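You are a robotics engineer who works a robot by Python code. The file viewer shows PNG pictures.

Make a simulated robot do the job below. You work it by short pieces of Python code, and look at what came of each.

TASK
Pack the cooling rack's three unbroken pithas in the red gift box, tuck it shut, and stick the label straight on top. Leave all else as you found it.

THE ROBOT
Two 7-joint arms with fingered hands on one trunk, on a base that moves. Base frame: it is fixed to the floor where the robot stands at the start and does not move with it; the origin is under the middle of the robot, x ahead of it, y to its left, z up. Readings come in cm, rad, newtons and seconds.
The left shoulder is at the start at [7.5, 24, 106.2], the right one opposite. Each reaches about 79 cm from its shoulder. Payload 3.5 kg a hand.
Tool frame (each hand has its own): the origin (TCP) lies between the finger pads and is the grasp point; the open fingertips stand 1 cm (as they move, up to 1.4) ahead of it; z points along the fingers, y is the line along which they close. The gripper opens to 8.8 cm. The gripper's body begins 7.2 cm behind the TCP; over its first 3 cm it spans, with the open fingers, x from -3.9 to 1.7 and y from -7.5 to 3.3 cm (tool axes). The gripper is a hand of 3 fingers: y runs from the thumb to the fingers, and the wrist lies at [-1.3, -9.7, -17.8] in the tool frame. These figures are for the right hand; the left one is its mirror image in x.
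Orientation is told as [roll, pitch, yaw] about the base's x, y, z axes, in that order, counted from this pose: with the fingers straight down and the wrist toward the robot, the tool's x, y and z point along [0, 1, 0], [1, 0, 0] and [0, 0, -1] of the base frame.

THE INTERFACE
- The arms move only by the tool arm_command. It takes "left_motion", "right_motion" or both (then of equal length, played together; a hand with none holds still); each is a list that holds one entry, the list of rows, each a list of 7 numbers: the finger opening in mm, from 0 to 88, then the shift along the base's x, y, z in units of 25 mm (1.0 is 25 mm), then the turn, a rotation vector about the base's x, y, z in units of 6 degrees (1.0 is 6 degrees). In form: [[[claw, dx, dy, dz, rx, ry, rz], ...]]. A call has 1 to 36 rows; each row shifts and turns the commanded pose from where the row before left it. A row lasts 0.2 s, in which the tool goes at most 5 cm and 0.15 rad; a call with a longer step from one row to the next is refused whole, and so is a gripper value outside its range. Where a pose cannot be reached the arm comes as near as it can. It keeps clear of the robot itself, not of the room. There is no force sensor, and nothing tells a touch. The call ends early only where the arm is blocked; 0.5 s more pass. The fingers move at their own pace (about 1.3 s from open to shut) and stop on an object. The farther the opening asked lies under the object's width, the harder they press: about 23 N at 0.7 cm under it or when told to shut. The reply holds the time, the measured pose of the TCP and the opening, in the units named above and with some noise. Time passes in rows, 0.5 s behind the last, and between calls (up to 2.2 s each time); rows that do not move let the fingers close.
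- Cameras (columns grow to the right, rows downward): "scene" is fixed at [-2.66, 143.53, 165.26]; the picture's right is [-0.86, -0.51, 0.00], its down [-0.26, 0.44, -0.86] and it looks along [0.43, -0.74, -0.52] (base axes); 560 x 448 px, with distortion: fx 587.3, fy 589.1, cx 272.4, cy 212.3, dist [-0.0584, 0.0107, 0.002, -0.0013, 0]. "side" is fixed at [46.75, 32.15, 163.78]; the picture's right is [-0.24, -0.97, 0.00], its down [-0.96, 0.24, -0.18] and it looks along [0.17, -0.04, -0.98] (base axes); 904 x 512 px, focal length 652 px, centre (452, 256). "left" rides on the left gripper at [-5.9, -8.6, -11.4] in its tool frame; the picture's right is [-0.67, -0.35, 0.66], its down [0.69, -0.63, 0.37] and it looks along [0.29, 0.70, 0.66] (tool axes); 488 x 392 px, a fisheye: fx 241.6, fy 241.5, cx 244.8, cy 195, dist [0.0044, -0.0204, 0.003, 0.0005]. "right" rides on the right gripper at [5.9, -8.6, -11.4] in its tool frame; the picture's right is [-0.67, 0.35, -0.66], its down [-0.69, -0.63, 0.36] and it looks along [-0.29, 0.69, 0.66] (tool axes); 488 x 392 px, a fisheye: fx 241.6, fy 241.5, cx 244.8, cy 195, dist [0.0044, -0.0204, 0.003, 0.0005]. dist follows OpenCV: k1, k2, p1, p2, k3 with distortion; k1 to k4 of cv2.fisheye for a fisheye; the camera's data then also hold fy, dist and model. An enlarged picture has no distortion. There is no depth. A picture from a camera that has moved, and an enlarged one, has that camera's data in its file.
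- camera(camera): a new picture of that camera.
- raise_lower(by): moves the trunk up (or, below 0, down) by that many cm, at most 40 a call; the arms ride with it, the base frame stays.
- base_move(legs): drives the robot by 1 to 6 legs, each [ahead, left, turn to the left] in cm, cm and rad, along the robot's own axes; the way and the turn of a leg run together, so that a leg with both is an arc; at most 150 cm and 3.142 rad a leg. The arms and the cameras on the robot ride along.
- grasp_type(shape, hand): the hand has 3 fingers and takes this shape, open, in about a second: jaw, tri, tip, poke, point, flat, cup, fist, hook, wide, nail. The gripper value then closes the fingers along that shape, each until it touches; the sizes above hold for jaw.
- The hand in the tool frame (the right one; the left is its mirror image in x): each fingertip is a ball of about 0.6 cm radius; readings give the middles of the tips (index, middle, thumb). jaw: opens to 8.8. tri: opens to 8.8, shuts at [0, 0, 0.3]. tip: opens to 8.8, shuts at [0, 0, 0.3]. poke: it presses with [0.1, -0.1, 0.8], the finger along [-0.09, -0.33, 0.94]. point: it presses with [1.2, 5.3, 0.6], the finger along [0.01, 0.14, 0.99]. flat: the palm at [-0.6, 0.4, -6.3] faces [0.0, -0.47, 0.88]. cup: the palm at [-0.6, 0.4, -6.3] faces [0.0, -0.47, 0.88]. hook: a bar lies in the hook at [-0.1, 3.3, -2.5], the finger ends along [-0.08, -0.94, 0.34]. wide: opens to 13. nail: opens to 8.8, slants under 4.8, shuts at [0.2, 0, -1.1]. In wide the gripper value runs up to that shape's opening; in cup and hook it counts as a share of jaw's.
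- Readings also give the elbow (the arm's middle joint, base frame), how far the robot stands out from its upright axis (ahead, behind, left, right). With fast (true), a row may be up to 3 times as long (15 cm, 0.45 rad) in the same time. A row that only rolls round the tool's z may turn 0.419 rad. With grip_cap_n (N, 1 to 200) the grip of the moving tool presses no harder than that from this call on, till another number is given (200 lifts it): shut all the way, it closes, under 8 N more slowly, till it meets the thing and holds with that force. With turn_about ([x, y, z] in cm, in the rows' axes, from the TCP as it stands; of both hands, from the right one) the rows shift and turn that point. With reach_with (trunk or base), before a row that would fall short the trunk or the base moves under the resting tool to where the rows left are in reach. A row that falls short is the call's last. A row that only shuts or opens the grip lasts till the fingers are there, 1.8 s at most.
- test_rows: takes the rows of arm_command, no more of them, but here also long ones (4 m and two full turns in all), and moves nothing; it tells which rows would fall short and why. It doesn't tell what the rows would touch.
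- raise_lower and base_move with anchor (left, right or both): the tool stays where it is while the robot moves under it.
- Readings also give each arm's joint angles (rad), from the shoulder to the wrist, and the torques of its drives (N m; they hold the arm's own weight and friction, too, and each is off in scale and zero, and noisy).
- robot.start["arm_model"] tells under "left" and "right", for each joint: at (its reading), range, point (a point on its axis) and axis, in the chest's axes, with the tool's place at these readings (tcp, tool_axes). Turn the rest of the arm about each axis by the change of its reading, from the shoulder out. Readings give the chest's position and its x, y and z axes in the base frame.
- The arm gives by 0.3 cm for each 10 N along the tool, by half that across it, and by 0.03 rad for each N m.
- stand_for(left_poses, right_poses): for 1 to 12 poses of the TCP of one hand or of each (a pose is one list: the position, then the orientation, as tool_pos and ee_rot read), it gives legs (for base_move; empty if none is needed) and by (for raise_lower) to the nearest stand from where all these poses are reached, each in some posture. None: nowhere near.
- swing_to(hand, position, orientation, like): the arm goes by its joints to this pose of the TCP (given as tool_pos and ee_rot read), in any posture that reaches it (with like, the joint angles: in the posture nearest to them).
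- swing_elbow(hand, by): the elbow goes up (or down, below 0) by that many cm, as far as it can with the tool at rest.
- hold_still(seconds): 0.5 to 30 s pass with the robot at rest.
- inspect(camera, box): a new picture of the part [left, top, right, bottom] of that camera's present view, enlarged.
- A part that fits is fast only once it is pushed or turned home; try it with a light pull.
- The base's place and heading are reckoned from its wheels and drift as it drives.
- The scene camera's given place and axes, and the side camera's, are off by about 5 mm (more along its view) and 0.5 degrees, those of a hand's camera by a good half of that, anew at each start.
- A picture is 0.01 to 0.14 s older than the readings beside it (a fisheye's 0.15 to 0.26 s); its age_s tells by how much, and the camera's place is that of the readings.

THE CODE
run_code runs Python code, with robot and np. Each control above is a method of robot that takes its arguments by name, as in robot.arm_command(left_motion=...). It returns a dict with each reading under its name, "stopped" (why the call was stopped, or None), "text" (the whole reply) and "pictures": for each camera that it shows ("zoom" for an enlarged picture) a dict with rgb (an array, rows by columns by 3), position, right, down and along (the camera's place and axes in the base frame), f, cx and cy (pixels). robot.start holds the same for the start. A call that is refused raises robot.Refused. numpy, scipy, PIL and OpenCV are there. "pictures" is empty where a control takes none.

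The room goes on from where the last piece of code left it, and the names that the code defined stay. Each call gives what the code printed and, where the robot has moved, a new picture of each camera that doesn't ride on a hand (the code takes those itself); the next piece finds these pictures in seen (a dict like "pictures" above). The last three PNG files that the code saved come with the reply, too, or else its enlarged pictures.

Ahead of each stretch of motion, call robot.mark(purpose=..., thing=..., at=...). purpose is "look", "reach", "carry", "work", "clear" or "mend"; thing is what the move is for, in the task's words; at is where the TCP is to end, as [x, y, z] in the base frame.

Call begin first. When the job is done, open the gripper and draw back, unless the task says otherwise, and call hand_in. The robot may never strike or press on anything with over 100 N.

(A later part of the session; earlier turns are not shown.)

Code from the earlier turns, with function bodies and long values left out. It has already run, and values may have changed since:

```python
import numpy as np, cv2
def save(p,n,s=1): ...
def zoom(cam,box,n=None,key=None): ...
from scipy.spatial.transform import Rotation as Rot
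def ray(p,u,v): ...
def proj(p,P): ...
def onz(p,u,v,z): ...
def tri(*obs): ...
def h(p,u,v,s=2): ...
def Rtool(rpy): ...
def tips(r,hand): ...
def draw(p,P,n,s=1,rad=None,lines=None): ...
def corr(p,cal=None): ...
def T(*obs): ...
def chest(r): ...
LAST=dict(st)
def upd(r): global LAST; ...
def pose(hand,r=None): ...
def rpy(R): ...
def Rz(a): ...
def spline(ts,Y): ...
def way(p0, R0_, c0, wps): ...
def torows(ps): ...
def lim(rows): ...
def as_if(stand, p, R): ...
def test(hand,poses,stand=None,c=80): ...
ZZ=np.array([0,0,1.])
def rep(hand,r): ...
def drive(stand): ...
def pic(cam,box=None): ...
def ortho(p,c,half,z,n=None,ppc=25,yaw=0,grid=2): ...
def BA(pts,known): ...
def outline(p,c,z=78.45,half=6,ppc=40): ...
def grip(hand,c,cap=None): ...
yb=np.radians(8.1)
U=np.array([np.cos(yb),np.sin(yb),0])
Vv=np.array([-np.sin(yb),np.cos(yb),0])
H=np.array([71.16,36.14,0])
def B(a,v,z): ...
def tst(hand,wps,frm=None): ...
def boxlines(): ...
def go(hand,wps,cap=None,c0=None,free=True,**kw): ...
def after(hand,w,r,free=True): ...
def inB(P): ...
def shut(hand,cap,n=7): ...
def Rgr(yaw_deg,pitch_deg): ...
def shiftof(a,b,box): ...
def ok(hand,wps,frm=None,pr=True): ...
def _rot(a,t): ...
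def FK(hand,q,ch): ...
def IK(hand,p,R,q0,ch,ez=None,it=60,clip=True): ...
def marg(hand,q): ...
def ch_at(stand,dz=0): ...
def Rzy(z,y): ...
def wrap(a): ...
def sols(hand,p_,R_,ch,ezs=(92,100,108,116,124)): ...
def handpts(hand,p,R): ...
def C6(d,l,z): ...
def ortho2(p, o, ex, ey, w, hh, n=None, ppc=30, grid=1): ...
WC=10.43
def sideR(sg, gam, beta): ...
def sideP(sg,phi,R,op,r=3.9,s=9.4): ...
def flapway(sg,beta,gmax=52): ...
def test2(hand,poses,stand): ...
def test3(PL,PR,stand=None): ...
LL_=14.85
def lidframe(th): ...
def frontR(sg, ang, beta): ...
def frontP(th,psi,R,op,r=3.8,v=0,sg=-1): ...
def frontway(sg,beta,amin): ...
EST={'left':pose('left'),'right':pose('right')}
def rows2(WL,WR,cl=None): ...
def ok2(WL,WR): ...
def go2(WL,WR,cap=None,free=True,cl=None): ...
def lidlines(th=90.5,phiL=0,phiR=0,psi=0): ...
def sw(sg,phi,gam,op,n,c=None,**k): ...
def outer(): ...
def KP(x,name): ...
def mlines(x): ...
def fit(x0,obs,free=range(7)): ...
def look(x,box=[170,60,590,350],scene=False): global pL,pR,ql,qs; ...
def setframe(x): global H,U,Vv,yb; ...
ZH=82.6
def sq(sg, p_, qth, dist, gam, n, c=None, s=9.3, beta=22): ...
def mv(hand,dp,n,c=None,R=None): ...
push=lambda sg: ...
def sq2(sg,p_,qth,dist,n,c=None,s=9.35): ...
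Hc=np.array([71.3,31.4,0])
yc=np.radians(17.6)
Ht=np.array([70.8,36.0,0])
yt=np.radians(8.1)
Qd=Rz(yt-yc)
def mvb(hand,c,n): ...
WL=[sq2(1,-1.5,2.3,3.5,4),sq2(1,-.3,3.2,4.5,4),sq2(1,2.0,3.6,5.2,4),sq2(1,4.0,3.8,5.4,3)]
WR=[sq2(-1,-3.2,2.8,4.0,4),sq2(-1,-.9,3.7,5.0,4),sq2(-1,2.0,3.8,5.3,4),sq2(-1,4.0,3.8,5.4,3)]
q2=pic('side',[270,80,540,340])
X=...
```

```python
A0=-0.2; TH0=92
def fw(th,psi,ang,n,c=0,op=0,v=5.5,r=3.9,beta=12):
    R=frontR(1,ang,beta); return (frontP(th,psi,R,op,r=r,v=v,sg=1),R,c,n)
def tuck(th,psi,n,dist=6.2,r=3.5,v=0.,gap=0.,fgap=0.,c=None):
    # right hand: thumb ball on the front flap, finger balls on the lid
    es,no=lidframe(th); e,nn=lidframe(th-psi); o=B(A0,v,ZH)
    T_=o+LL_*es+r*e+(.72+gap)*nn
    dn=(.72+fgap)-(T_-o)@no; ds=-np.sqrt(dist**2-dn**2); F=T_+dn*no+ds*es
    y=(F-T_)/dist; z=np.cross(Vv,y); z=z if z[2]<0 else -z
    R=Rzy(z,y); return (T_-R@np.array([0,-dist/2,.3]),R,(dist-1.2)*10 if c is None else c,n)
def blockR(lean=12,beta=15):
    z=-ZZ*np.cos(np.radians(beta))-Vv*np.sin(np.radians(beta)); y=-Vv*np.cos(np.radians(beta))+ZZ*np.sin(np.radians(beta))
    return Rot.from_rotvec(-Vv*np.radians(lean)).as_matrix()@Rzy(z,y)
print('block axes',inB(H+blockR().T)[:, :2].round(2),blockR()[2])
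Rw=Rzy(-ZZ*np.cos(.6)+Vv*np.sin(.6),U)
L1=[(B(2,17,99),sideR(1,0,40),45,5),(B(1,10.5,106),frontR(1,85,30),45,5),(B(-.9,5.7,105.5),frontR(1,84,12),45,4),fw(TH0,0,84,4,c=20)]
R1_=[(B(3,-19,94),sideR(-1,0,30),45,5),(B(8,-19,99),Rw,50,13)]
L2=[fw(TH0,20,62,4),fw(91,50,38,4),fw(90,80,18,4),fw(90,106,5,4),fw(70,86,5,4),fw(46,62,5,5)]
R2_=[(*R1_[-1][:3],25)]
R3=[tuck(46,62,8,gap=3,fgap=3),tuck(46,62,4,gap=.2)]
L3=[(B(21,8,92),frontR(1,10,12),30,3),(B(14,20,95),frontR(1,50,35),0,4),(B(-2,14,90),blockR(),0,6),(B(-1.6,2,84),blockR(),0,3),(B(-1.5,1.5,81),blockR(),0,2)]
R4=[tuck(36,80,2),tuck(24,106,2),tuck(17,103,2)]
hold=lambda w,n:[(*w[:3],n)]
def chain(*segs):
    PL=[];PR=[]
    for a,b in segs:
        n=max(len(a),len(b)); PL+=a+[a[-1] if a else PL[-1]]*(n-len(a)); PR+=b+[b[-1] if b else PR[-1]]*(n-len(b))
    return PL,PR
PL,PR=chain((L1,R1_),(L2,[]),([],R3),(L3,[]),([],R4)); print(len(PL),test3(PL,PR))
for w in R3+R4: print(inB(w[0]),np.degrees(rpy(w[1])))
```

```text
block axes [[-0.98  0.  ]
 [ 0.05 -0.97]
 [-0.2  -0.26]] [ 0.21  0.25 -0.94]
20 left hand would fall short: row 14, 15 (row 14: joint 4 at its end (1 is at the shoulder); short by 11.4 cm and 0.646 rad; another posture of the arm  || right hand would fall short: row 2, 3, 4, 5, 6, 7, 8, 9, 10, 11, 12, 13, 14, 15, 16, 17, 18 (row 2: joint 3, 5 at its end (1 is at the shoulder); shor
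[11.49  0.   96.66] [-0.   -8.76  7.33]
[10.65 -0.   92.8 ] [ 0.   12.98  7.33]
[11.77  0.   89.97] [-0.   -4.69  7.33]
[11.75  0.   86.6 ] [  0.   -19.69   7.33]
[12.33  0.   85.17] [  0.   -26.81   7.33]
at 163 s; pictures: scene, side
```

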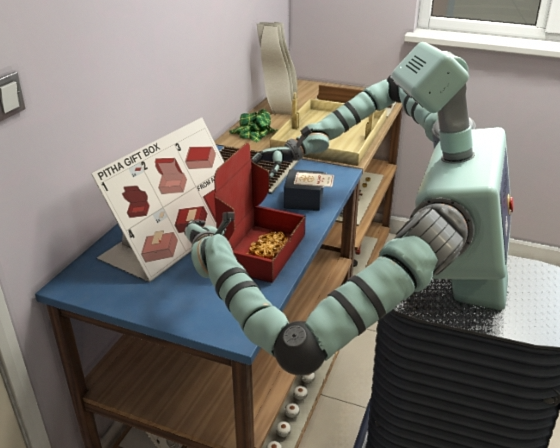

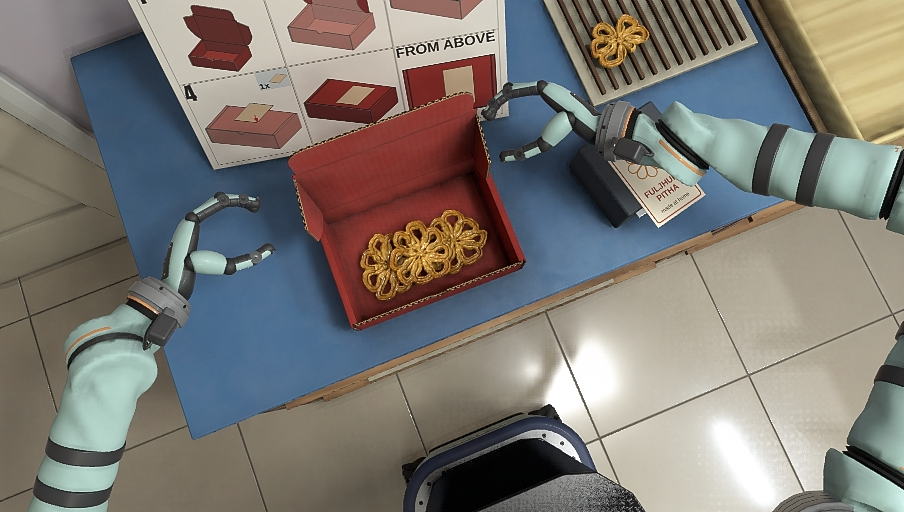

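```python
import inspect as _i
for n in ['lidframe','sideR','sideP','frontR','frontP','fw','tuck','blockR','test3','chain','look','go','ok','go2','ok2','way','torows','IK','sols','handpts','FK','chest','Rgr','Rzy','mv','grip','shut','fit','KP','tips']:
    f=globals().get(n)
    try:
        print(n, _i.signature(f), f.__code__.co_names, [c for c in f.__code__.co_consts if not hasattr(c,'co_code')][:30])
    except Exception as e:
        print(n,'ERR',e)
look(X,[300,100,650,400],scene=True)
```

```text
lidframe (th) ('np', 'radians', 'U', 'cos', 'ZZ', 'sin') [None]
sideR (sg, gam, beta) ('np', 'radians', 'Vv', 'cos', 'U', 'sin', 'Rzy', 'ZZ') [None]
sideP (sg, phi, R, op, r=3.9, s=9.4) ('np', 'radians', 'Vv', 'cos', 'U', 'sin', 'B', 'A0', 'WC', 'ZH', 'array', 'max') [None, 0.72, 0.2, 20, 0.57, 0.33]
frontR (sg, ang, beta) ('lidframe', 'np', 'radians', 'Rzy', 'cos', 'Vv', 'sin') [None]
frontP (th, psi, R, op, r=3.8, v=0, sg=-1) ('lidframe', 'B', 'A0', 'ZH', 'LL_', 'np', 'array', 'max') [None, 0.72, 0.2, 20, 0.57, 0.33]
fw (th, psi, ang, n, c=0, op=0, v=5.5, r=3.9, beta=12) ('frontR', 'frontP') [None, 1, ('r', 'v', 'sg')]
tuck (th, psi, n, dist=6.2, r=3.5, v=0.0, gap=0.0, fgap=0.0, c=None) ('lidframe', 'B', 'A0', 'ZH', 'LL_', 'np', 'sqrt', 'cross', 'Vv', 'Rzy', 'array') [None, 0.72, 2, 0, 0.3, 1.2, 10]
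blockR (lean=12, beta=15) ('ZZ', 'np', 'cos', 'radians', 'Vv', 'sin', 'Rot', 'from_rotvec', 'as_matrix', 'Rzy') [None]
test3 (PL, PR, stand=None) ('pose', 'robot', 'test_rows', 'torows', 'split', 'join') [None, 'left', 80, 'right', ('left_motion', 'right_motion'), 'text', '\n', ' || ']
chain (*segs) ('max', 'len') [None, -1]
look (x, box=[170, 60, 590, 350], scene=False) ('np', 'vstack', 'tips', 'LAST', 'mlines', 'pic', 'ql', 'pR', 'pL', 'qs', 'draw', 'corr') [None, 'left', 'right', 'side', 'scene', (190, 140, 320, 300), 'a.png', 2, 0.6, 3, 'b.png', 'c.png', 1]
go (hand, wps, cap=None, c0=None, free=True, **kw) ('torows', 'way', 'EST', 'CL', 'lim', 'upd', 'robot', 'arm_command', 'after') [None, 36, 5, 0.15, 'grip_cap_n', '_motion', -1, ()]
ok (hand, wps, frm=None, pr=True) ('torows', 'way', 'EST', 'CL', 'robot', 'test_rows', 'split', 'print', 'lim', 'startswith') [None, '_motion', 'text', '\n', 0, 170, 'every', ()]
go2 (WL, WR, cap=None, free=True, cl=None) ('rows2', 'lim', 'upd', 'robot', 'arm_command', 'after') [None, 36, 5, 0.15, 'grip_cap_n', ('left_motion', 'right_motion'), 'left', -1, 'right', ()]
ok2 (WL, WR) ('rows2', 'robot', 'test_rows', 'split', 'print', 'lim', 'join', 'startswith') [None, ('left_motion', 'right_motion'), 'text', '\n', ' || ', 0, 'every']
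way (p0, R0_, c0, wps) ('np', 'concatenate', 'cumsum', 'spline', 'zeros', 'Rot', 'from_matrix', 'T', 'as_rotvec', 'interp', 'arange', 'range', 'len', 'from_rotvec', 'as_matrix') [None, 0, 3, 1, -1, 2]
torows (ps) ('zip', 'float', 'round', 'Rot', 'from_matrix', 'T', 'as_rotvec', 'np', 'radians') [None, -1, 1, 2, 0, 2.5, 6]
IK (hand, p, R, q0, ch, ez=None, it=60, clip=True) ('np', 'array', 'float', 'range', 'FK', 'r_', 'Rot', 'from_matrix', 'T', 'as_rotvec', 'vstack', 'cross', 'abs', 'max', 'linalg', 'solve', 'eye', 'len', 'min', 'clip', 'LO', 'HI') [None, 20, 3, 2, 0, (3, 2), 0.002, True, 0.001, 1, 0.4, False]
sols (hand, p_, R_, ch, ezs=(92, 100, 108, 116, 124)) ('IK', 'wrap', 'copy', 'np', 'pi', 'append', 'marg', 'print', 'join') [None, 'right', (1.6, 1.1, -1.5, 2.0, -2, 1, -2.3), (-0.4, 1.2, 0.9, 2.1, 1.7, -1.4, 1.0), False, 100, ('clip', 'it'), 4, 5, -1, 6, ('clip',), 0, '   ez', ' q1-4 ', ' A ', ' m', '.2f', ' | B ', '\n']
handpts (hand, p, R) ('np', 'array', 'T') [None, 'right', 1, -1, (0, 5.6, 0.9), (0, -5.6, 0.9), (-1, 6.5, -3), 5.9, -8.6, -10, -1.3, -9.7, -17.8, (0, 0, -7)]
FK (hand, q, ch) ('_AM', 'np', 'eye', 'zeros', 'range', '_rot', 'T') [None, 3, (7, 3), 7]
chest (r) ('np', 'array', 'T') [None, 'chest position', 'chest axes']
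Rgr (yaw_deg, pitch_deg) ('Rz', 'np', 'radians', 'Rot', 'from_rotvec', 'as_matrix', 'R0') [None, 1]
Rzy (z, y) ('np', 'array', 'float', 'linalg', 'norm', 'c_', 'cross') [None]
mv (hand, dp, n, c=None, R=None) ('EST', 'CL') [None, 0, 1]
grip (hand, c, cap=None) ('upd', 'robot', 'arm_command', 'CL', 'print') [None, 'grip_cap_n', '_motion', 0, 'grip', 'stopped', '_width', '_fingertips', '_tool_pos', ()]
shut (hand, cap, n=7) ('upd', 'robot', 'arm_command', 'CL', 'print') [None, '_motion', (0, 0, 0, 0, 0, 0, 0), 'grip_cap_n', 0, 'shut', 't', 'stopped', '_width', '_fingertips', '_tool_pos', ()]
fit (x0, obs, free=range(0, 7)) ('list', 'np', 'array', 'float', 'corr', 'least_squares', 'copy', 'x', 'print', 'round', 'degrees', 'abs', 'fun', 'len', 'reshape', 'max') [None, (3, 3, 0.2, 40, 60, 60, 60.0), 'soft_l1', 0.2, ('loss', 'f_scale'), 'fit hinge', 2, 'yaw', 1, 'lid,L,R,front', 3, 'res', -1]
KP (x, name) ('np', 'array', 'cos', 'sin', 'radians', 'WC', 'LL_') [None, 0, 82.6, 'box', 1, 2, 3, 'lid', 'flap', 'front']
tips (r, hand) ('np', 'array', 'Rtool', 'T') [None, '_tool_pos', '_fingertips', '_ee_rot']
at 163 s; pictures: a.png, b.png, c.png
```

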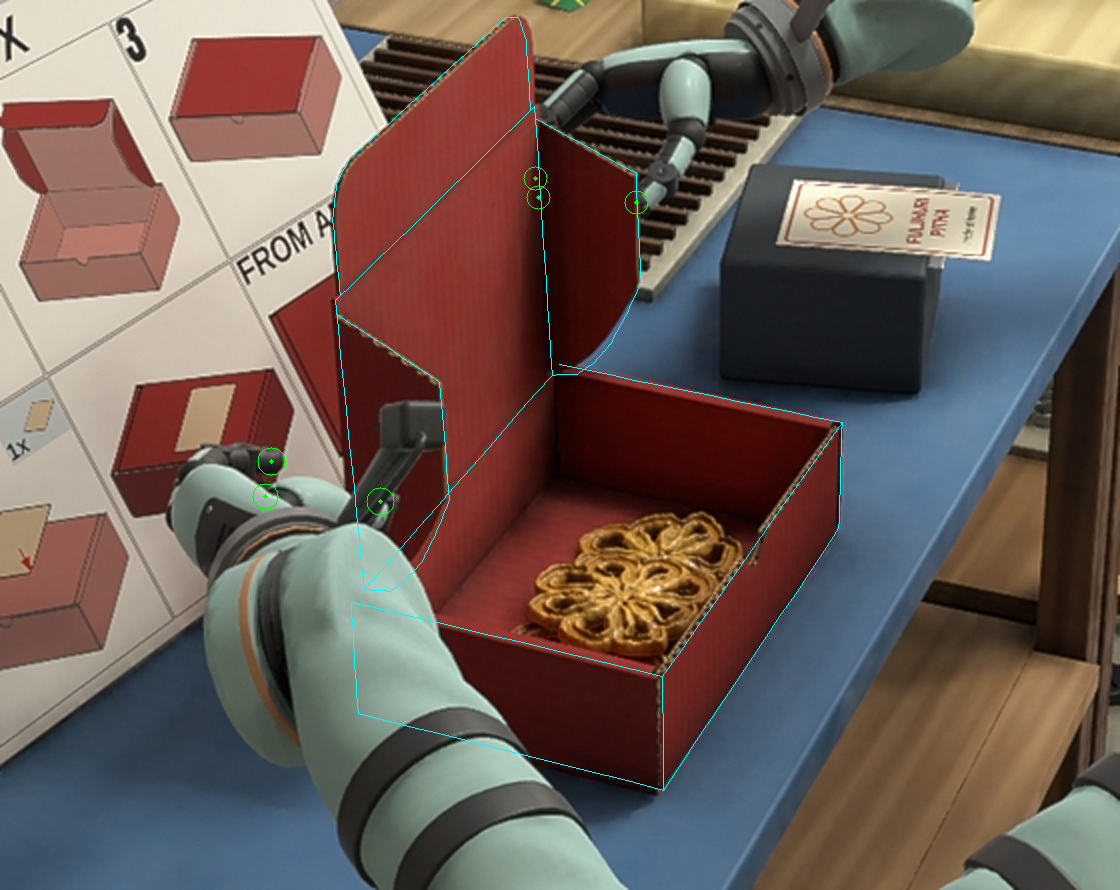

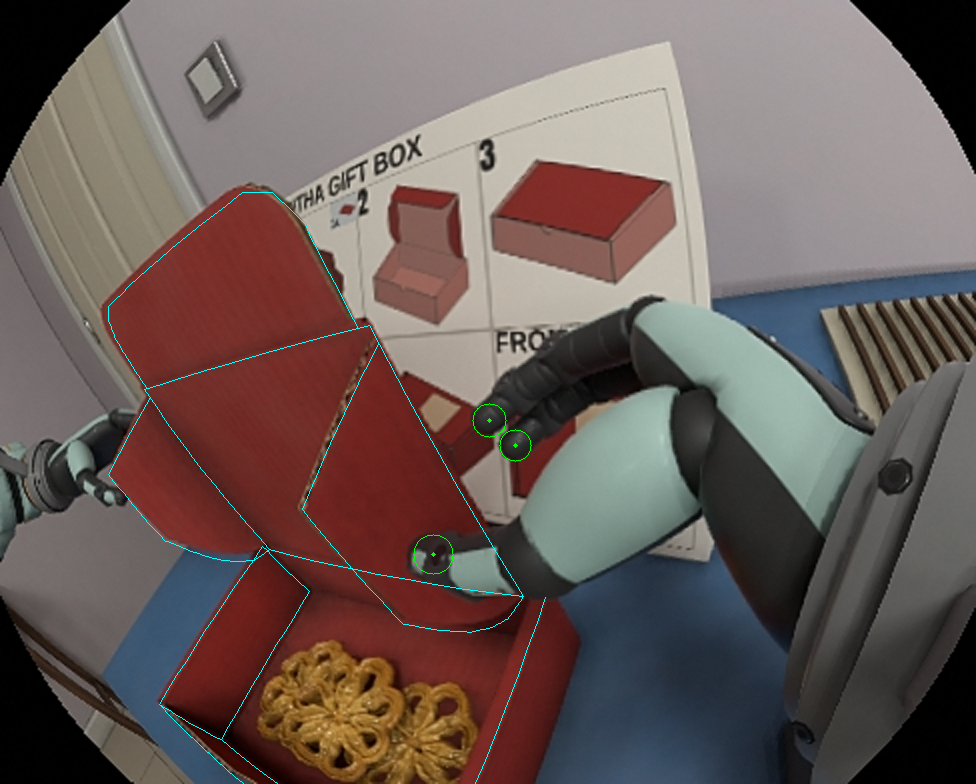

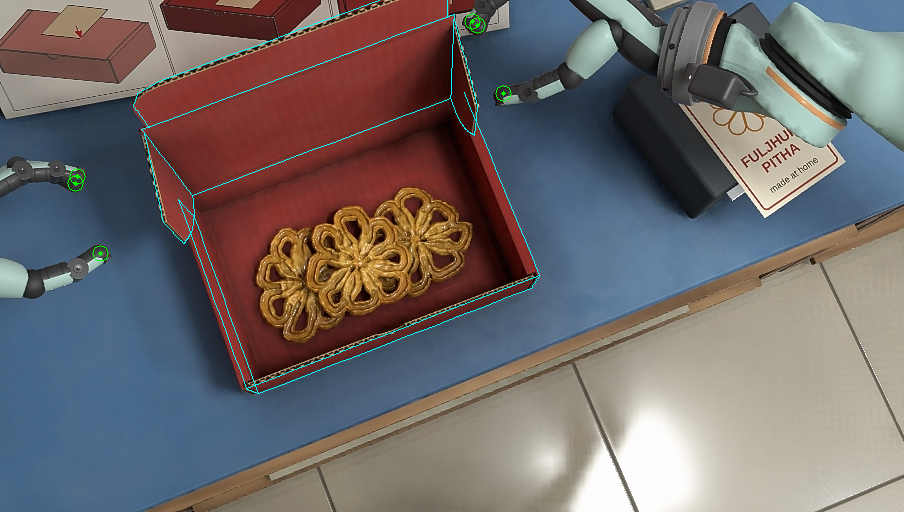

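```python
import dis
np.set_printoptions(precision=2,suppress=True,linewidth=170)
def show(W,name):
    print(name)
    for w in W: print('  ',inB(w[0]).round(2),'z',w[1][:,2].round(2),'y',w[1][:,1].round(2),w[2:],)
for n in ['L1','L2','L3','R1','R2','R3','R4']:
    if n in globals():
        try: show(globals()[n],n)
        except Exception as e: print(n,e)
print(U,Vv,H,yb)
print(lidframe(90),lidframe(0))
print(robot.start.keys())
print(robot.start['arm_model']['right'])
print({k:v for k,v in LAST.items() if k not in('pictures','text')})
```

```text
L1
   [ 2. 17. 99.] z [ 0.1  -0.76 -0.64] y [ 0.99  0.13 -0.  ] (45, 5)
   [  1.   10.5 106. ] z [ 0.14 -0.49 -0.86] y [0.99 0.13 0.09] (45, 5)
   [ -0.9   5.7 105.5] z [ 0.13 -0.19 -0.97] y [0.99 0.13 0.1 ] (45, 4)
   [ -0.82   5.37 101.6 ] z [ 0.13 -0.19 -0.97] y [0.99 0.13 0.1 ] (20, 4)
L2
   [  0.61   5.37 101.36] z [ 0.48 -0.15 -0.86] y [0.88 0.11 0.47] (0, 4)
   [  2.74   5.37 100.21] z [ 0.79 -0.11 -0.6 ] y [0.61 0.08 0.79] (0, 4)
   [ 4.08  5.37 98.26] z [ 0.95 -0.09 -0.3 ] y [0.31 0.04 0.95] (0, 4)
   [ 4.17  5.37 96.38] z [ 0.99 -0.08 -0.09] y [0.09 0.01 1.  ] (0, 4)
   [ 9.25  5.37 95.49] z [ 0.99 -0.08 -0.09] y [0.09 0.01 1.  ] (0, 4)
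   [14.49  5.37 92.21] z [ 0.99 -0.08 -0.09] y [0.09 0.01 1.  ] (0, 5)
L3
   [21.  8. 92.] z [ 0.98 -0.08 -0.17] y [0.17 0.02 0.98] (30, 3)
   [14. 20. 95.] z [ 0.6  -0.5  -0.63] y [0.76 0.1  0.64] (0, 4)
   [-2. 14. 90.] z [ 0.23 -0.23 -0.94] y [ 0.07 -0.96  0.25] (0, 6)
   [-1.6  2.  84. ] z [ 0.23 -0.23 -0.94] y [ 0.07 -0.96  0.25] (0, 3)
   [-1.5  1.5 81. ] z [ 0.23 -0.23 -0.94] y [ 0.07 -0.96  0.25] (0, 2)
R1
R1 ufunc 'subtract' did not contain a loop with signature matching types (dtype('float64'), dtype('<U1')) -> None
R3
   [11.49  0.   96.66] z [ 0.15  0.02 -0.99] y [0.98 0.13 0.15] (50.0, 8)
   [10.65 -0.   92.8 ] z [-0.22 -0.03 -0.97] y [ 0.97  0.12 -0.22] (50.0, 4)
R4
   [11.77  0.   89.97] z [ 0.08  0.01 -1.  ] y [0.99 0.13 0.08] (50.0, 2)
   [11.75  0.   86.6 ] z [ 0.33  0.04 -0.94] y [0.93 0.12 0.34] (50.0, 2)
   [12.33  0.   85.17] z [ 0.45  0.06 -0.89] y [0.89 0.11 0.45] (50.0, 2)
[0.99 0.13 0.  ] [-0.13  0.99  0.  ] [71.6  33.46  0.  ] 0.12795533875358253
(array([-0., -0.,  1.]), array([0.99, 0.13, 0.  ])) (array([-0.99, -0.13,  0.  ]), array([0., 0., 1.]))
dict_keys(['stopped', 'text', 't', 'left_tool_pos', 'left_ee_rot', 'left_width', 'left_shape', 'left_fingertips', 'left_joint angles', 'left_joint torques', 'left_elbow', 'right_tool_pos', 'right_ee_rot', 'right_width', 'right_shape', 'right_fingertips', 'right_joint angles', 'right_joint torques', 'right_elbow', 'trunk travel left (down, up)', 'robot x, y, heading', 'stands out', 'chest position', 'chest axes', 'pictures', 'arm_model'])
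{'at': [2.50158, 0.54472, -1.71793, 1.92405, -2.05251, 1.47637, -1.64619], 'range': [[-1.15192, 2.96706], [-0.40143, 2.56563], [-2.56563, 2.56563], [0.03491, 2.51327], [-2.86234, 2.86234], [-2.86234, 2.86234], [-3.00197, 3.00197]], 'point': [[3.68, -17.5, 0.03], [4.86, -23.18, 3.45], [10.07, -23.21, 10.83], [22.99, -20.53, 27.52], [25.23, -11.44, 25.42], [26.11, 5.87, 16.62], [30.39, 5.89, 13.17]], 'axis': [[-0.0004, -0.9559, 0.2938], [0.8038, -0.1751, -0.5686], [0.5771, -0.0027, 0.8167], [-0.7739, 0.3176, 0.5479], [0.0451, 0.8906, -0.4525], [-0.1517, 0.0683, -0.9861], [0.7791, 0.0023, -0.627]], 'slides': [False, False, False, False, False, False, False], 'tcp': [39.85, 7.19, 1.75], 'tool_axes': [[-0.0004, 1.0, 0.0031], [0.9696, -0.0004, 0.2449], [0.2449, 0.0031, -0.9696]]}
{'stopped': None, 't': 163.0, 'left_tool_pos': [67.86, 49.69, 91.99], 'left_ee_rot': [-1.186, -0.004, 0.112], 'left_width': 4.16, 'left_shape': 'jaw', 'left_fingertips': [[-0.59, 2.65, 0.27], [0.98, 2.72, 0.28], [0.02, -2.68, 0.22]], 'left_joint angles': [0.846, 1.058, -0.524, 1.745, 1.864, -0.599, 0.942], 'left_joint torques': [10.72, 6.94, 5.82, 2.38, 0.09, 0.47, 0.07], 'left_elbow': [30.0, 76.89, 94.44], 'right_tool_pos': [72.15, 20.73, 92.2], 'right_ee_rot': [1.186, -0.004, 0.11], 'right_width': 4.21, 'right_shape': 'wide', 'right_fingertips': [[0.48, 2.57, 0.31], [-0.91, 2.66, 0.35], [0.08, -2.81, 0.26]], 'right_joint angles': [1.642, 1.372, -1.726, 1.806, -1.941, -0.237, -1.297], 'right_joint torques': [10.1, 4.56, 5.29, -1.35, -0.15, -0.41, -0.12], 'right_elbow': [45.65, -15.36, 110.69], 'trunk travel left (down, up)': [-14.8, 30.6], 'robot x, y, heading': [10.21, 27.44, 0.143], 'stands out': [65.9, 26.5, 54.2, 54.8], 'chest position': [15.04, 28.06, 106.52], 'chest axes': [[0.9591, 0.1362, -0.2483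], [-0.1406, 0.9901, -0.0001], [0.2458, 0.035, 0.9687]], 'arm_model': {'left': {'at': [-0.41085, 1.37462, 0.82833, 2.35445, 1.70554, -1.457, 0.99641], 'range': [[-1.15192, 2.96706], [-0.40143, 2.56563], [-2.56563, 2.56563], [0.03491, 2.51327], [-2.86234, 2.86234], [-2.86234, 2.86234], [-3.00197, 3.00197]], 'point': [[3.66, 17.1, 0.09], [2.86, 23.79, 0.26], [1.15, 32.55, -1.15], [-0.33, 53.67, -3.23], [7.98, 51.43, 1.0], [22.67, 41.42, 8.87], [26.96, 41.43, 5.43]], 'axis': [[0.0013, -0.9548, -0.2972], [0.9178, 0.1192, -0.3788], [0.1902, -0.9693, 0.1559], [0.4405, -0.0576, -0.8959], [-0.7557, 0.5148, -0.4047], [-0.845, -0.4698, -0.2554], [-0.78, -0.0017, 0.6257]], 'slides': [False, False, False, False, False, False, False], 'tcp': [36.45, 40.2, -5.98], 'tool_axes': [[0.0, 1.0, 0.0028], [0.9692, -0.0007, 0.2464], [0.2464, 0.0027, -0.9692]]}, 'right': {'at': [2.50158, 0.54472, -1.71793, 1.92405, -2.05251, 1.47637, -1.64619], 'range': [[-1.15192, 2.96706], [-0.40143, 2.56563], [-2.56563, 2.56563], [0.03491, 2.51327], [-2.86234, 2.86234], [-2.86234, 2.86234], [-3.00197, 3.00197]], 'point': [[3.68, -17.5, 0.03], [4.86, -23.18, 3.45], [10.07, -23.21, 10.83], [22.99, -20.53, 27.52], [25.23, -11.44, 25.42], [26.11, 5.87, 16.62], [30.39, 5.89, 13.17]], 'axis': [[-0.0004, -0.9559, 0.2938], [0.8038, -0.1751, -0.5686], [0.5771, -0.0027, 0.8167], [-0.7739, 0.3176, 0.5479], [0.0451, 0.8906, -0.4525], [-0.1517, 0.0683, -0.9861], [0.7791, 0.0023, -0.627]], 'slides': [False, False, False, False, False, False, False], 'tcp': [39.85, 7.19, 1.75], 'tool_axes': [[-0.0004, 1.0, 0.0031], [0.9696, -0.0004, 0.2449], [0.2449, 0.0031, -0.9696]]}}, "right joints allow a turn about the tool's z of": [0.524, -2.269], 'right hand out of reach, approached as far as the arm can': 'row 12 (row 12: joint 3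, 4 at its end (1 is at the shoulder); short by 1.1 cm and 0.0 rad)', "left joints allow a turn about the tool's z of": [1.745, -1.92]}
at 163 s; pictures: none, as the robot has not moved
```

```python
p1=pic('scene');p2=pic('side')
p3=pic('scene',[120,120,260,260])
from PIL import Image
Image.fromarray(p1['rgb']).resize((1120,896)).save('a.png');Image.fromarray(p2['rgb']).save('b.png');Image.fromarray(p3['rgb']).save('c.png')
```

```text
at 163 s; pictures: a.png, b.png, c.png
```

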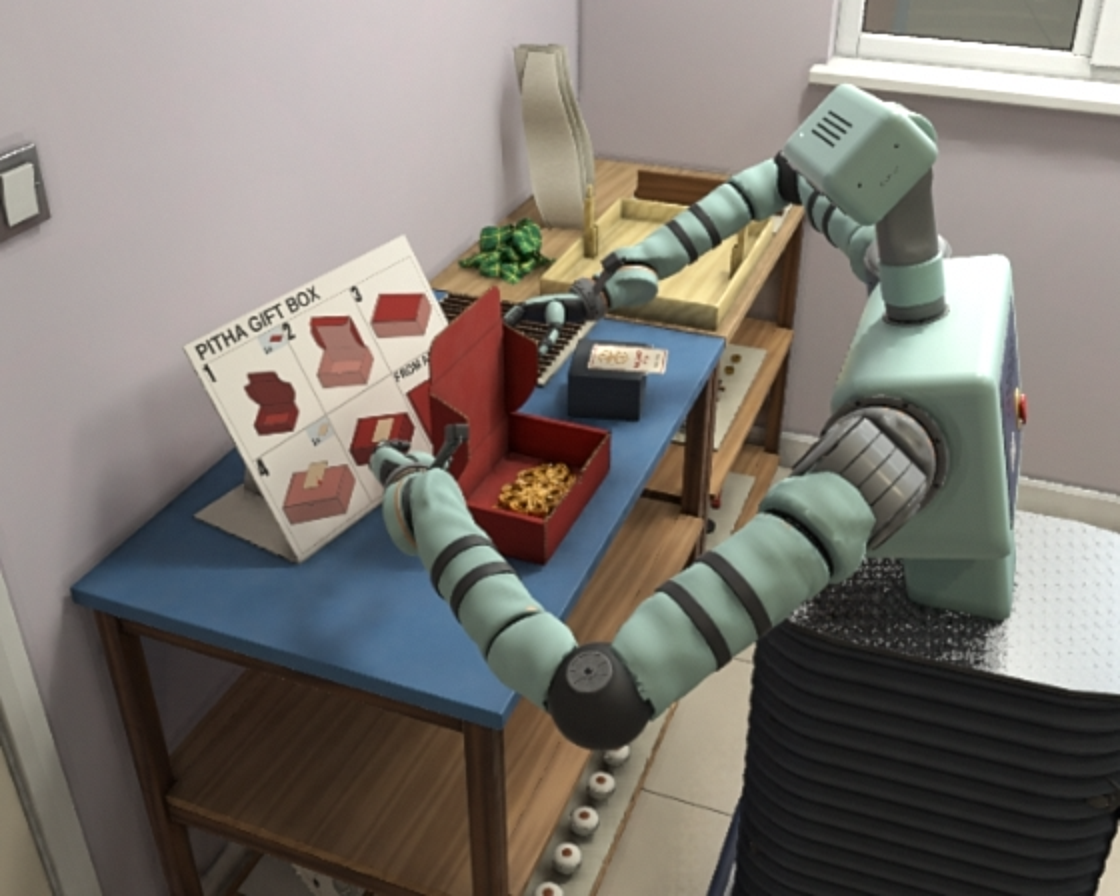

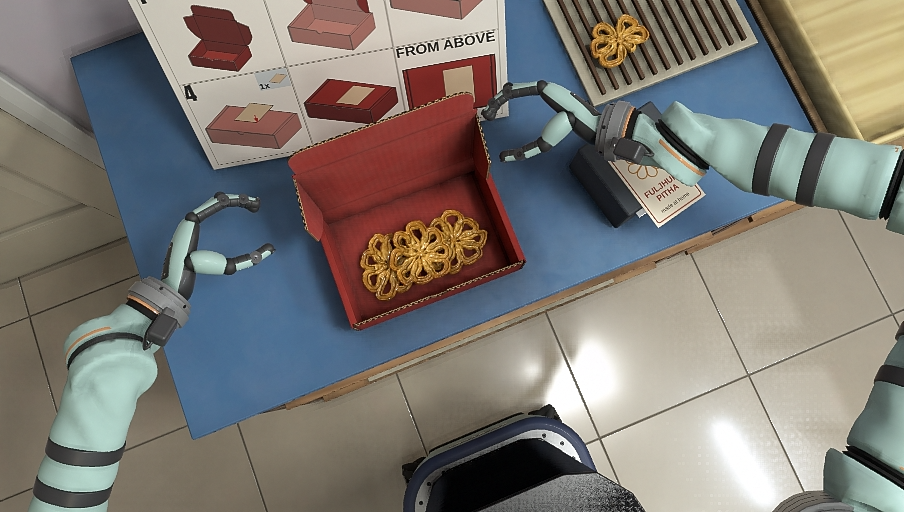

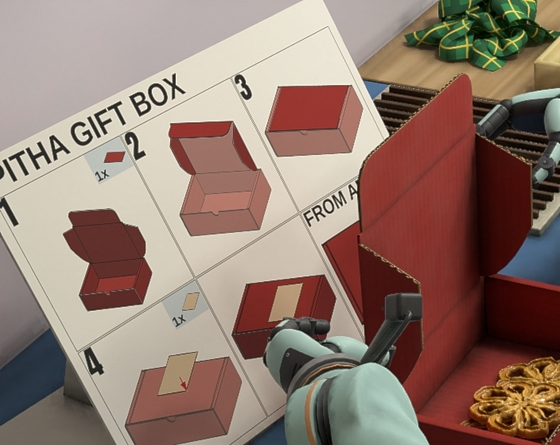

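```python
def fwr(th,psi,ang,n,c=0,op=0,v=-5.5,r=3.9,beta=12):
    R=frontR(-1,ang,beta)
    return (frontP(th,psi,R,op,r=r,v=v,sg=-1),R,c,n)
EST['left']=pose('left');EST['right']=pose('right')
print(fw(92,0,96,4)[0],inB(fw(92,0,96,4)[0]), inB(fwr(92,0,96,4)[0]))
pR,RR=pose('right')
for beta in (0,12,25,40):
  Rt=frontR(-1,96,beta)
  Rm=Rot.from_matrix([RR,Rt]); 
  from scipy.spatial.transform import Slerp
  sl=Slerp([0,1],Rm)
  W=[(B(1,-17,99),sl(0.3).as_matrix(),45,5),(B(0.5,-10.5,106),sl(0.7).as_matrix(),45,5),(B(-0.9,-5.9,105.5),Rt,45,4),fwr(92,0,96,4,c=20,beta=beta),
     fwr(92,22,72,4,beta=beta),fwr(92,50,47,4,beta=beta),fwr(92,80,22,4,beta=beta),fwr(92,106,5,4,beta=beta),fwr(70,85,5,4,beta=beta),fwr(46,62,5,5,beta=beta)]
  r=robot.test_rows(right_motion=[torows([(pR,RR,42)]+[(w[0],w[1],w[2]) for w in W])]) if False else None
  try:
    print(beta, test3([(pose('left')[0],pose('left')[1])]*len(W),[(w[0],w[1]) for w in W]))
  except Exception as e:
    print('err',e)
dis.dis(test3)
```

```text
40 right hand would fall short: row 3, 6, 7, 8, 9, 10 (row 3: joint 3, 5 at its end (1 is at the shoulder); short by 2.2 cm and 0.087 rad; another postur
  --            MAKE_CELL                2 (stand)

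   2            RESUME                   0

   3            LOAD_DEREF               2 (stand)
                POP_JUMP_IF_NONE         6 (to L1)
                LOAD_FAST                2 (stand)
                BUILD_TUPLE              1
                LOAD_CONST               1 (<code object <lambda> at 0x7f4d32898830, file "code65", line 3>)
                MAKE_FUNCTION
                SET_FUNCTION_ATTRIBUTE   8 (closure)
                JUMP_FORWARD             2 (to L2)
        L1:     LOAD_CONST               2 (<code object <lambda> at 0x7f4d32bd6e90, file "code65", line 3>)
                MAKE_FUNCTION
        L2:     STORE_FAST               3 (f)

   4            BUILD_LIST               0
                LOAD_GLOBAL              1 (pose + NULL)
                LOAD_CONST               3 ('left')
                CALL                     1
                LIST_EXTEND              1
                LOAD_CONST               4 (80)
                LIST_APPEND              1
                CALL_INTRINSIC_1         6 (INTRINSIC_LIST_TO_TUPLE)
                BUILD_LIST               1
                LOAD_FAST                0 (PL)
                GET_ITER
                LOAD_FAST_AND_CLEAR      4 (w)
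                SWAP                     2
        L3:     BUILD_LIST               0
                SWAP                     2
                GET_ITER
        L4:     FOR_ITER                16 (to L5)
                STORE_FAST               4 (w)
                BUILD_LIST               0
                LOAD_FAST                3 (f)
                PUSH_NULL
                LOAD_FAST                4 (w)
                CALL                     1
                LIST_EXTEND              1
                LOAD_CONST               4 (80)
                LIST_APPEND              1
                CALL_INTRINSIC_1         6 (INTRINSIC_LIST_TO_TUPLE)
                LIST_APPEND              2
                JUMP_BACKWARD           18 (to L4)
        L5:     END_FOR
                POP_TOP
        L6:     SWAP                     2
                STORE_FAST               4 (w)
                BINARY_OP                0 (+)
                STORE_FAST               5 (a)
                BUILD_LIST               0
                LOAD_GLOBAL              1 (pose + NULL)
                LOAD_CONST               5 ('right')
                CALL                     1
                LIST_EXTEND              1
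                LOAD_CONST               4 (80)
                LIST_APPEND              1
                CALL_INTRINSIC_1         6 (INTRINSIC_LIST_TO_TUPLE)
                BUILD_LIST               1
                LOAD_FAST                1 (PR)
                GET_ITER
                LOAD_FAST_AND_CLEAR      4 (w)
                SWAP                     2
        L7:     BUILD_LIST               0
                SWAP                     2
                GET_ITER
        L8:     FOR_ITER                16 (to L9)
                STORE_FAST               4 (w)
                BUILD_LIST               0
                LOAD_FAST                3 (f)
                PUSH_NULL
                LOAD_FAST                4 (w)
                CALL                     1
                LIST_EXTEND              1
                LOAD_CONST               4 (80)
                LIST_APPEND              1
                CALL_INTRINSIC_1         6 (INTRINSIC_LIST_TO_TUPLE)
                LIST_APPEND              2
                JUMP_BACKWARD           18 (to L8)
        L9:     END_FOR
                POP_TOP
       L10:     SWAP                     2
                STORE_FAST               4 (w)
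                BINARY_OP                0 (+)
                STORE_FAST               6 (b)

   5            LOAD_GLOBAL              2 (robot)
                LOAD_ATTR                5 (test_rows + NULL|self)
                LOAD_GLOBAL              7 (torows + NULL)
                LOAD_FAST                5 (a)
                CALL                     1
                BUILD_LIST               1
                LOAD_GLOBAL              7 (torows + NULL)
                LOAD_FAST                6 (b)
                CALL                     1
                BUILD_LIST               1
                LOAD_CONST               6 (('left_motion', 'right_motion'))
                CALL_KW                  2
                LOAD_CONST               7 ('text')
                BINARY_SUBSCR
                LOAD_ATTR                9 (split + NULL|self)
                LOAD_CONST               8 ('\n')
                CALL                     1
                STORE_FAST               7 (t)

   6            LOAD_CONST               9 (' || ')
                LOAD_ATTR               11 (join + NULL|self)
                LOAD_CONST              10 (<code object <genexpr> at 0x7f4d32bf1570, file "code65", line 6>)
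                MAKE_FUNCTION
                LOAD_FAST                7 (t)
                GET_ITER
                CALL                     0
                CALL                     1
                RETURN_VALUE

  --   L11:     SWAP                     2
                POP_TOP

   4            SWAP                     2
                STORE_FAST               4 (w)
                RERAISE                  0

  --   L12:     SWAP                     2
                POP_TOP

   4            SWAP                     2
                STORE_FAST               4 (w)
                RERAISE                  0
ExceptionTable:
  L3 to L6 -> L11 [3]
  L7 to L10 -> L12 [3]

Disassembly of <code object <lambda> at 0x7f4d32898830, file "code65", line 3>:
  --           COPY_FREE_VARS           1

   3           RESUME                   0
               LOAD_GLOBAL              1 (as_if + NULL)
               LOAD_DEREF               1 (stand)
               LOAD_FAST                0 (w)
               LOAD_CONST               1 (0)
               BINARY_SUBSCR
               LOAD_FAST                0 (w)
               LOAD_CONST               2 (1)
               BINARY_SUBSCR
               CALL                     3
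               RETURN_VALUE

Disassembly of <code object <lambda> at 0x7f4d32bd6e90, file "code65", line 3>:
  3           RESUME                   0
              LOAD_FAST                0 (w)
              LOAD_CONST               1 (0)
              BINARY_SUBSCR
              LOAD_FAST                0 (w)
              LOAD_CONST               2 (1)
              BINARY_SUBSCR
              BUILD_TUPLE              2
              RETURN_VALUE

Disassembly of <code object <genexpr> at 0x7f4d32bf1570, file "code65", line 6>:
   6           RETURN_GENERATOR
               POP_TOP
       L1:     RESUME                   0
               LOAD_FAST                0 (.0)
               GET_ITER
       L2:     FOR_ITER                18 (to L5)
               STORE_FAST               1 (x)
               LOAD_CONST               0 ('fingertips')
               LOAD_FAST                1 (x)
               CONTAINS_OP              1
       L3:     POP_JUMP_IF_TRUE         2 (to L4)
               JUMP_BACKWARD           11 (to L2)
       L4:     LOAD_FAST                1 (x)
               LOAD_CONST               1 (None)
               LOAD_CONST               2 (150)
               BINARY_SLICE
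               YIELD_VALUE              0
               RESUME                   5
               POP_TOP
               JUMP_BACKWARD           20 (to L2)
       L5:     END_FOR
               POP_TOP
               RETURN_CONST             1 (None)

  --   L6:     CALL_INTRINSIC_1         3 (INTRINSIC_STOPITERATION_ERROR)
               RERAISE                  1
ExceptionTable:
  L1 to L3 -> L6 [0] lasti
  L4 to L6 -> L6 [0] lasti
at 163 s; pictures: scene, side
```

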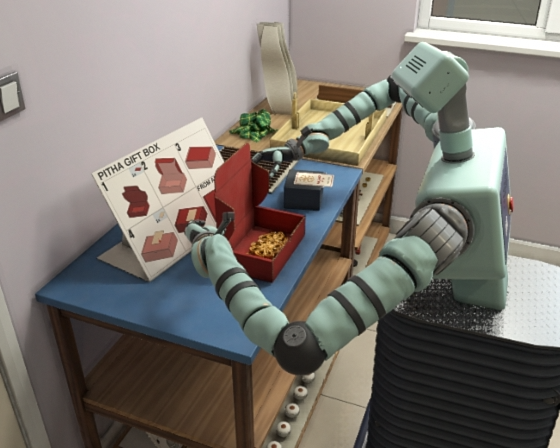

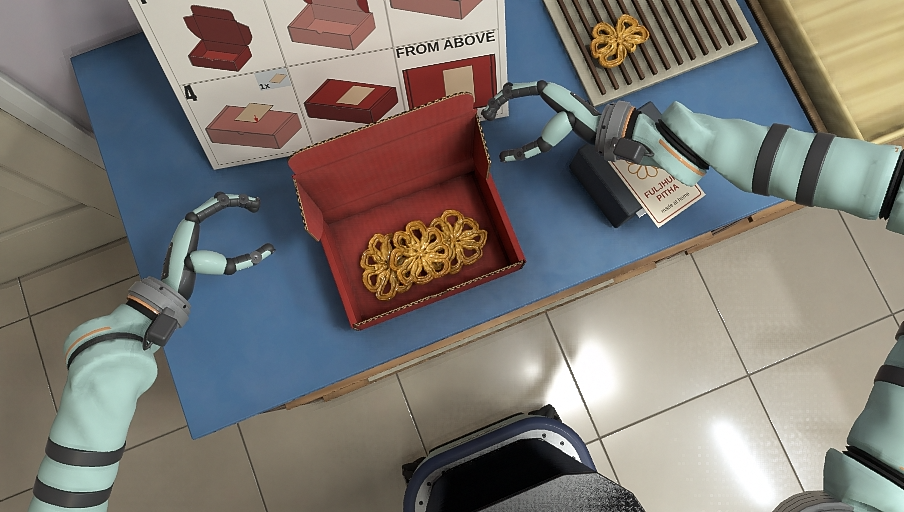

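```python
def t1(hand,P,full=False):
    a=[(*pose(hand),80)]+[(w[0],w[1],80) for w in P]
    t=robot.test_rows(**{hand+'_motion':[torows(a)]})['text'].split('\n')
    return ' || '.join(x[:(600 if full else 200)] for x in t if 'fingertips' not in x)
for beta in (0,12,25,40):
  Rt=frontR(-1,96,beta)
  sl=Slerp([0,1],Rot.from_matrix([RR,Rt]))
  W=[(B(1,-17,99),sl(0.3).as_matrix(),45,5),(B(0.5,-10.5,106),sl(0.7).as_matrix(),45,5),(B(-0.9,-5.9,105.5),Rt,45,4),fwr(92,0,96,4,c=20,beta=beta),
     fwr(92,22,72,4,beta=beta),fwr(92,50,47,4,beta=beta),fwr(92,80,22,4,beta=beta),fwr(92,106,5,4,beta=beta),fwr(70,85,5,4,beta=beta),fwr(46,62,5,5,beta=beta)]
  print(beta,t1('right',W,True))
ch=chest(LAST)
for w in [fwr(92,0,96,4),fwr(92,106,5,4),fwr(46,62,5,5),R4[-1]]:
    print(inB(w[0]));sols('right',w[0],w[1],ch)
```

```text
0 right hand would fall short: row 2, 3, 4, 5, 6, 7, 8, 9, 10 (row 2: joint 3, 5 at its end (1 is at the shoulder); short by 8.2 cm and 0.401 rad; another posture of the arm reaches the last pose; with reach_with the robot looks for a place from which the rows are in reach)
12 right hand would fall short: row 2, 3, 4, 5, 6, 7, 8, 9, 10 (row 2: joint 3, 5 at its end (1 is at the shoulder); short by 6.8 cm and 0.279 rad; another posture of the arm reaches the last pose; with reach_with the robot looks for a place from which the rows are in reach)
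25 right hand would fall short: row 2, 3, 4, 5, 6, 7, 8, 9, 10 (row 2: joint 3, 5 at its end (1 is at the shoulder); short by 4.3 cm and 0.14 rad; another posture of the arm reaches the last pose; with reach_with the robot looks for a place from which the rows are in reach)
40 right hand would fall short: row 3, 6, 7, 8, 9, 10 (row 3: joint 3, 5 at its end (1 is at the shoulder); short by 2.2 cm and 0.087 rad; another posture of the arm reaches the last pose; with reach_with the robot looks for a place from which the rows are in reach)
[ -0.9   -5.37 101.75]
   ez100 q1-4 [ 1.46  0.46 -0.3   1.5 ] A [2.92 2.41 3.05] m-0.06 | B [ 0.33 -2.47  0.84] m0.05
   ez108 q1-4 [ 1.66  0.79 -0.8   1.51] A [-2.61  1.9  -2.68] m0.26 | B [ 1.76 -1.9   1.68] m0.96
   ez116 q1-4 [ 1.95  0.94 -1.31  1.52] A [-2.12  1.48 -2.41] m0.59 | B [ 1.88 -1.48  1.59] m0.98
   ez124 q1-4 [ 2.33  0.93 -1.9   1.52] A [-1.64  1.06 -2.29] m0.64 | B [ 2.07 -1.06  1.42] m0.64
[ 3.67 -5.37 96.51]
   ez92 q1-4 [ 1.05  0.83 -1.19  2.01] A [ 1.53  1.53 -1.72] m0.50 | B [-0.72 -1.53  2.32] m0.50
   ez100 q1-4 [ 1.4   0.88 -1.61  2.02] A [ 1.5   1.94 -1.74] m0.50 | B [-0.38 -1.94  2.66] m0.34
   ez108 q1-4 [ 1.78  0.79 -2.06  2.01] A [ 1.45  2.41 -1.79] m0.46 | B [ 0.14 -2.41 -3.1 ] m-0.10
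[14.49 -5.37 92.21]
   ez92 q1-4 [ 1.08  0.84 -1.58  2.23] A [ 1.12  2.06 -2.06] m0.29 | B [-0.63 -2.06  2.47] m0.29
   ez100 q1-4 [ 1.5   0.74 -2.02  2.22] A [ 0.7   2.89 -2.54] m-0.03 | B [-2.27  1.84  0.34] m-0.74
[12.33  0.   85.17]
   ez92 q1-4 [ 1.21  0.56 -1.18  2.21] A [ 2.22  2.37 -2.56] m0.30 | B [ 0.85 -2.37  2.37] m0.30
   ez100 q1-4 [ 1.49  0.64 -1.45  2.22] A [ 2.46  2.33 -2.2 ] m0.30 | B [ 1.04 -2.33  2.67] m0.30
   ez108 q1-4 [ 1.79  0.64 -1.72  2.22] A [ 2.74  2.19 -1.8 ] m0.12 | B [ 1.14 -2.19  2.88] m0.12
   ez116 q1-4 [ 2.11  0.54 -2.01  2.21] A [ 3.05  1.95 -1.35] m-0.18 | B [ 1.18 -1.95  3.07] m-0.06
   ez124 q1-4 [ 2.51  0.22 -2.37  2.19] A [-2.87  1.51 -0.7 ] m-0.01 | B [ 1.15 -1.51 -2.96] m0.04
at 163 s; pictures: scene, side
```

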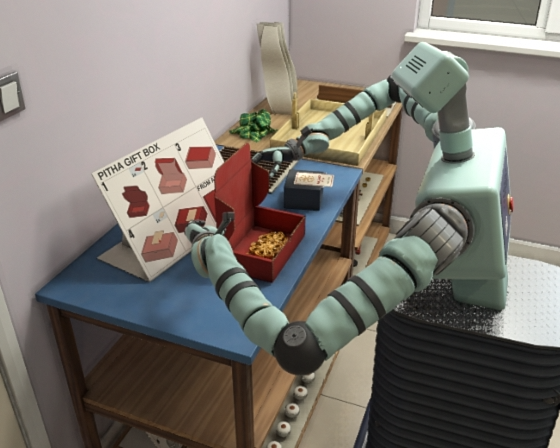

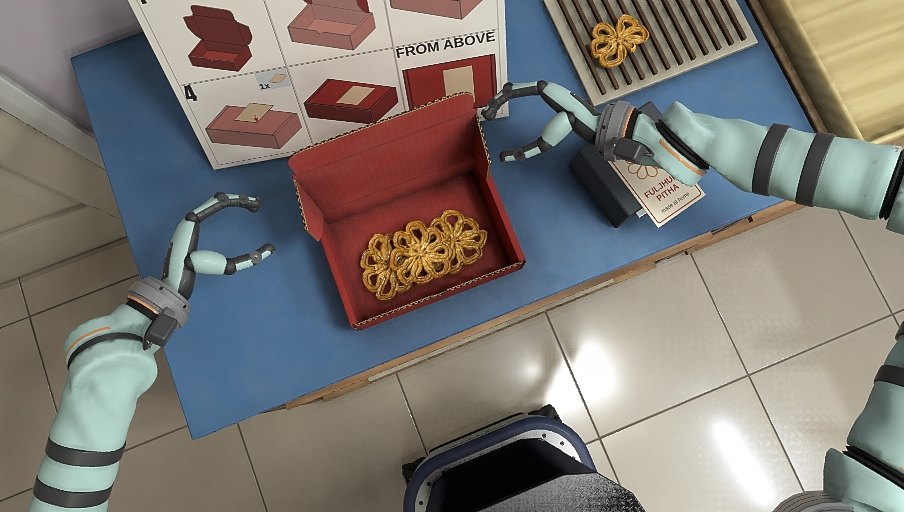

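```python
def lidP(th,s,v,off):
    d,n=lidframe(th); return B(A0,v,ZH)+d*s+n*off
TIPL=np.array([[-0.5,0.6,0.3],[0.9,0.6,0.3],[0,-0.7,0.3]]); TIPR=TIPL*np.array([-1,1,1])
def touch(hand,R,P,n,gap=0.0):
    # closed tips: centre of the tip cluster over P, nearest ball gap from the plane (P,n)
    T_=(TIPL if hand=='left' else TIPR)@R.T
    k=np.argmin(T_@n)
    return P+n*(0.6+gap)-T_[k]
def nudge(th,phi,n,ang,beta=35,s=10.5,w=4.0,gap=0):
    d,nn=lidframe(th); f=np.radians(phi)
    wd=Vv*np.cos(f)-nn*np.sin(f); fn=Vv*np.sin(f)+nn*np.cos(f)
    R=frontR(1,ang,beta)
    return (touch('left',R,lidP(th,s,WC,0)+wd*w+fn*0.13,fn,gap),R,0,n)
def Rr(yaw,beta):
    # right hand: y turned from U toward Vv by yaw; z from 'leftward' tilted down by beta
    g=np.radians(yaw); y=U*np.cos(g)+Vv*np.sin(g); zl=Vv*np.cos(g)-U*np.sin(g); b=np.radians(beta)
    return Rzy(zl*np.cos(b)-ZZ*np.sin(b),y)
def push(th,n,R,s=10,v=-9,gap=0):
    return (touch('right',R,lidP(th,s,v,0.13),lidframe(th)[1],gap),R,0,n)
print(Rr(0,22)-RR)
LF=L2[:4]
LN=[(B(8.5,6.5,96.6),frontR(1,8,15),36,3),(B(9,13.5,94.5),frontR(1,20,28),10,3),nudge(92,81,3,30,gap=0.8),nudge(90,93,2,32),nudge(75,93,3,38),nudge(55,93,4,45)]
LT=[(B(10.5,15,94),frontR(1,60,28),30,3),(B(11,9,98),frontR(1,85,12),50,4),tuck(38,50,4,v=0,gap=1.5,fgap=1.5),tuck(38,52,2),tuck(34,78,3),tuck(30,100,3),tuck(25,108,2),tuck(17,104,2)]
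show(LN,'LN');show(LT,'LT')
print(t1('left',L1+LF+LN+LT,True))
for (y1,b1),(y2,b2),(y3,b3) in [((25,30),(50,50),(90,80)),((30,25),(60,45),(90,75)),((25,40),(45,65),(80,85)),((30,22),(45,30),(70,50))]:
    W=[push(92,4,Rr(y1,b1),gap=0.7),push(75,3,Rr(y1,b1)),push(55,4,Rr((y1+y2)/2,(b1+b2)/2)),push(38,4,Rr(y2,b2)),(B(-1.5,-4,89),Rr(y3,b3),0,4),(touch('right',Rr(y3,b3),B(-0.25,-1,81),U),Rr(y3,b3),0,3)]
    print((y1,b1),(y2,b2),(y3,b3),t1('right',W))
```

```text
[[-0.   -0.   -0.02]
 [-0.    0.02 -0.  ]
 [ 0.   -0.    0.  ]]
LN
   [ 8.5  6.5 96.6] z [ 0.98 -0.13 -0.13] y [0.14 0.02 0.99] (36, 3)
   [ 9.  13.5 94.5] z [ 0.88 -0.36 -0.3 ] y [0.34 0.04 0.94] (10, 3)
   [ 3.41 13.15 92.68] z [ 0.78 -0.48 -0.41] y [0.5  0.06 0.87] (0, 3)
   [ 4.12 11.53 92.57] z [ 0.76 -0.48 -0.43] y [0.53 0.07 0.85] (0, 2)
   [ 6.75 11.53 91.2 ] z [ 0.71 -0.49 -0.5 ] y [0.61 0.08 0.79] (0, 3)
   [ 9.52 11.53 88.43] z [ 0.65 -0.49 -0.58] y [0.7  0.09 0.71] (0, 4)
LT
   [10.5 15.  94. ] z [ 0.5  -0.41 -0.76] y [0.86 0.11 0.5 ] (30, 3)
   [11.  9. 98.] z [ 0.11 -0.2  -0.97] y [0.99 0.13 0.09] (50, 4)
   [12.27  0.   93.27] z [-0.07 -0.01 -1.  ] y [ 0.99  0.13 -0.07] (50.0, 4)
   [11.96  0.   91.42] z [-0.15 -0.02 -0.99] y [ 0.98  0.13 -0.15] (50.0, 2)
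   [12.08  0.   89.62] z [ 0.11  0.01 -0.99] y [0.99 0.13 0.11] (50.0, 3)
   [11.6   0.   88.01] z [ 0.24  0.03 -0.97] y [0.96 0.12 0.24] (50.0, 3)
   [11.56  0.   86.76] z [ 0.32  0.04 -0.95] y [0.94 0.12 0.32] (50.0, 2)
   [12.27 -0.   85.15] z [ 0.45  0.06 -0.89] y [0.89 0.11 0.45] (50.0, 2)
every row is in reach
(25, 30) (50, 50) (90, 80) every row is in reach
(30, 25) (60, 45) (90, 75) every row is in reach
(25, 40) (45, 65) (80, 85) every row is in reach
(30, 22) (45, 30) (70, 50) right hand would fall short: row 5, 6 (row 5: the arm is stretched; short by 1.6 cm and 0.087 rad; the last pose is in reach with the trunk moved by -5.0 cm; with reach_with the robot looks for a plac
at 163 s; pictures: scene, side
```

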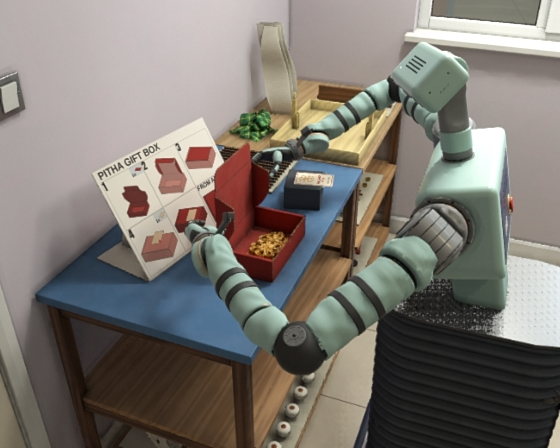

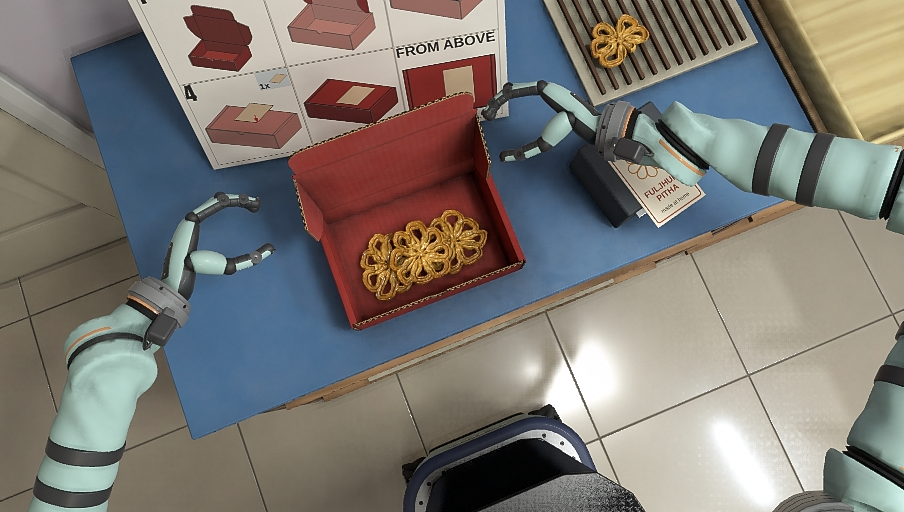

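```python
assert ok('left',L1)
robot.mark(purpose='reach',thing='front flap of the gift box',at=[float(x) for x in L1[-1][0]])
go('left',L1,cap=6)
look(X,[250,40,570,340],scene=True)
```

```text
(18, np.float64(2.39), np.float64(0.103)) every row is in reach
left stopped None pos [ 71.75  38.96 101.74] err [0.02 0.07 0.14] roterr [-0.26  0.41  0.15] w 1.89 q [ 1.8   0.83 -1.08  1.65  1.54 -1.6   1.77]
at 168 s; pictures: scene, side, a.png, b.png, c.png
```

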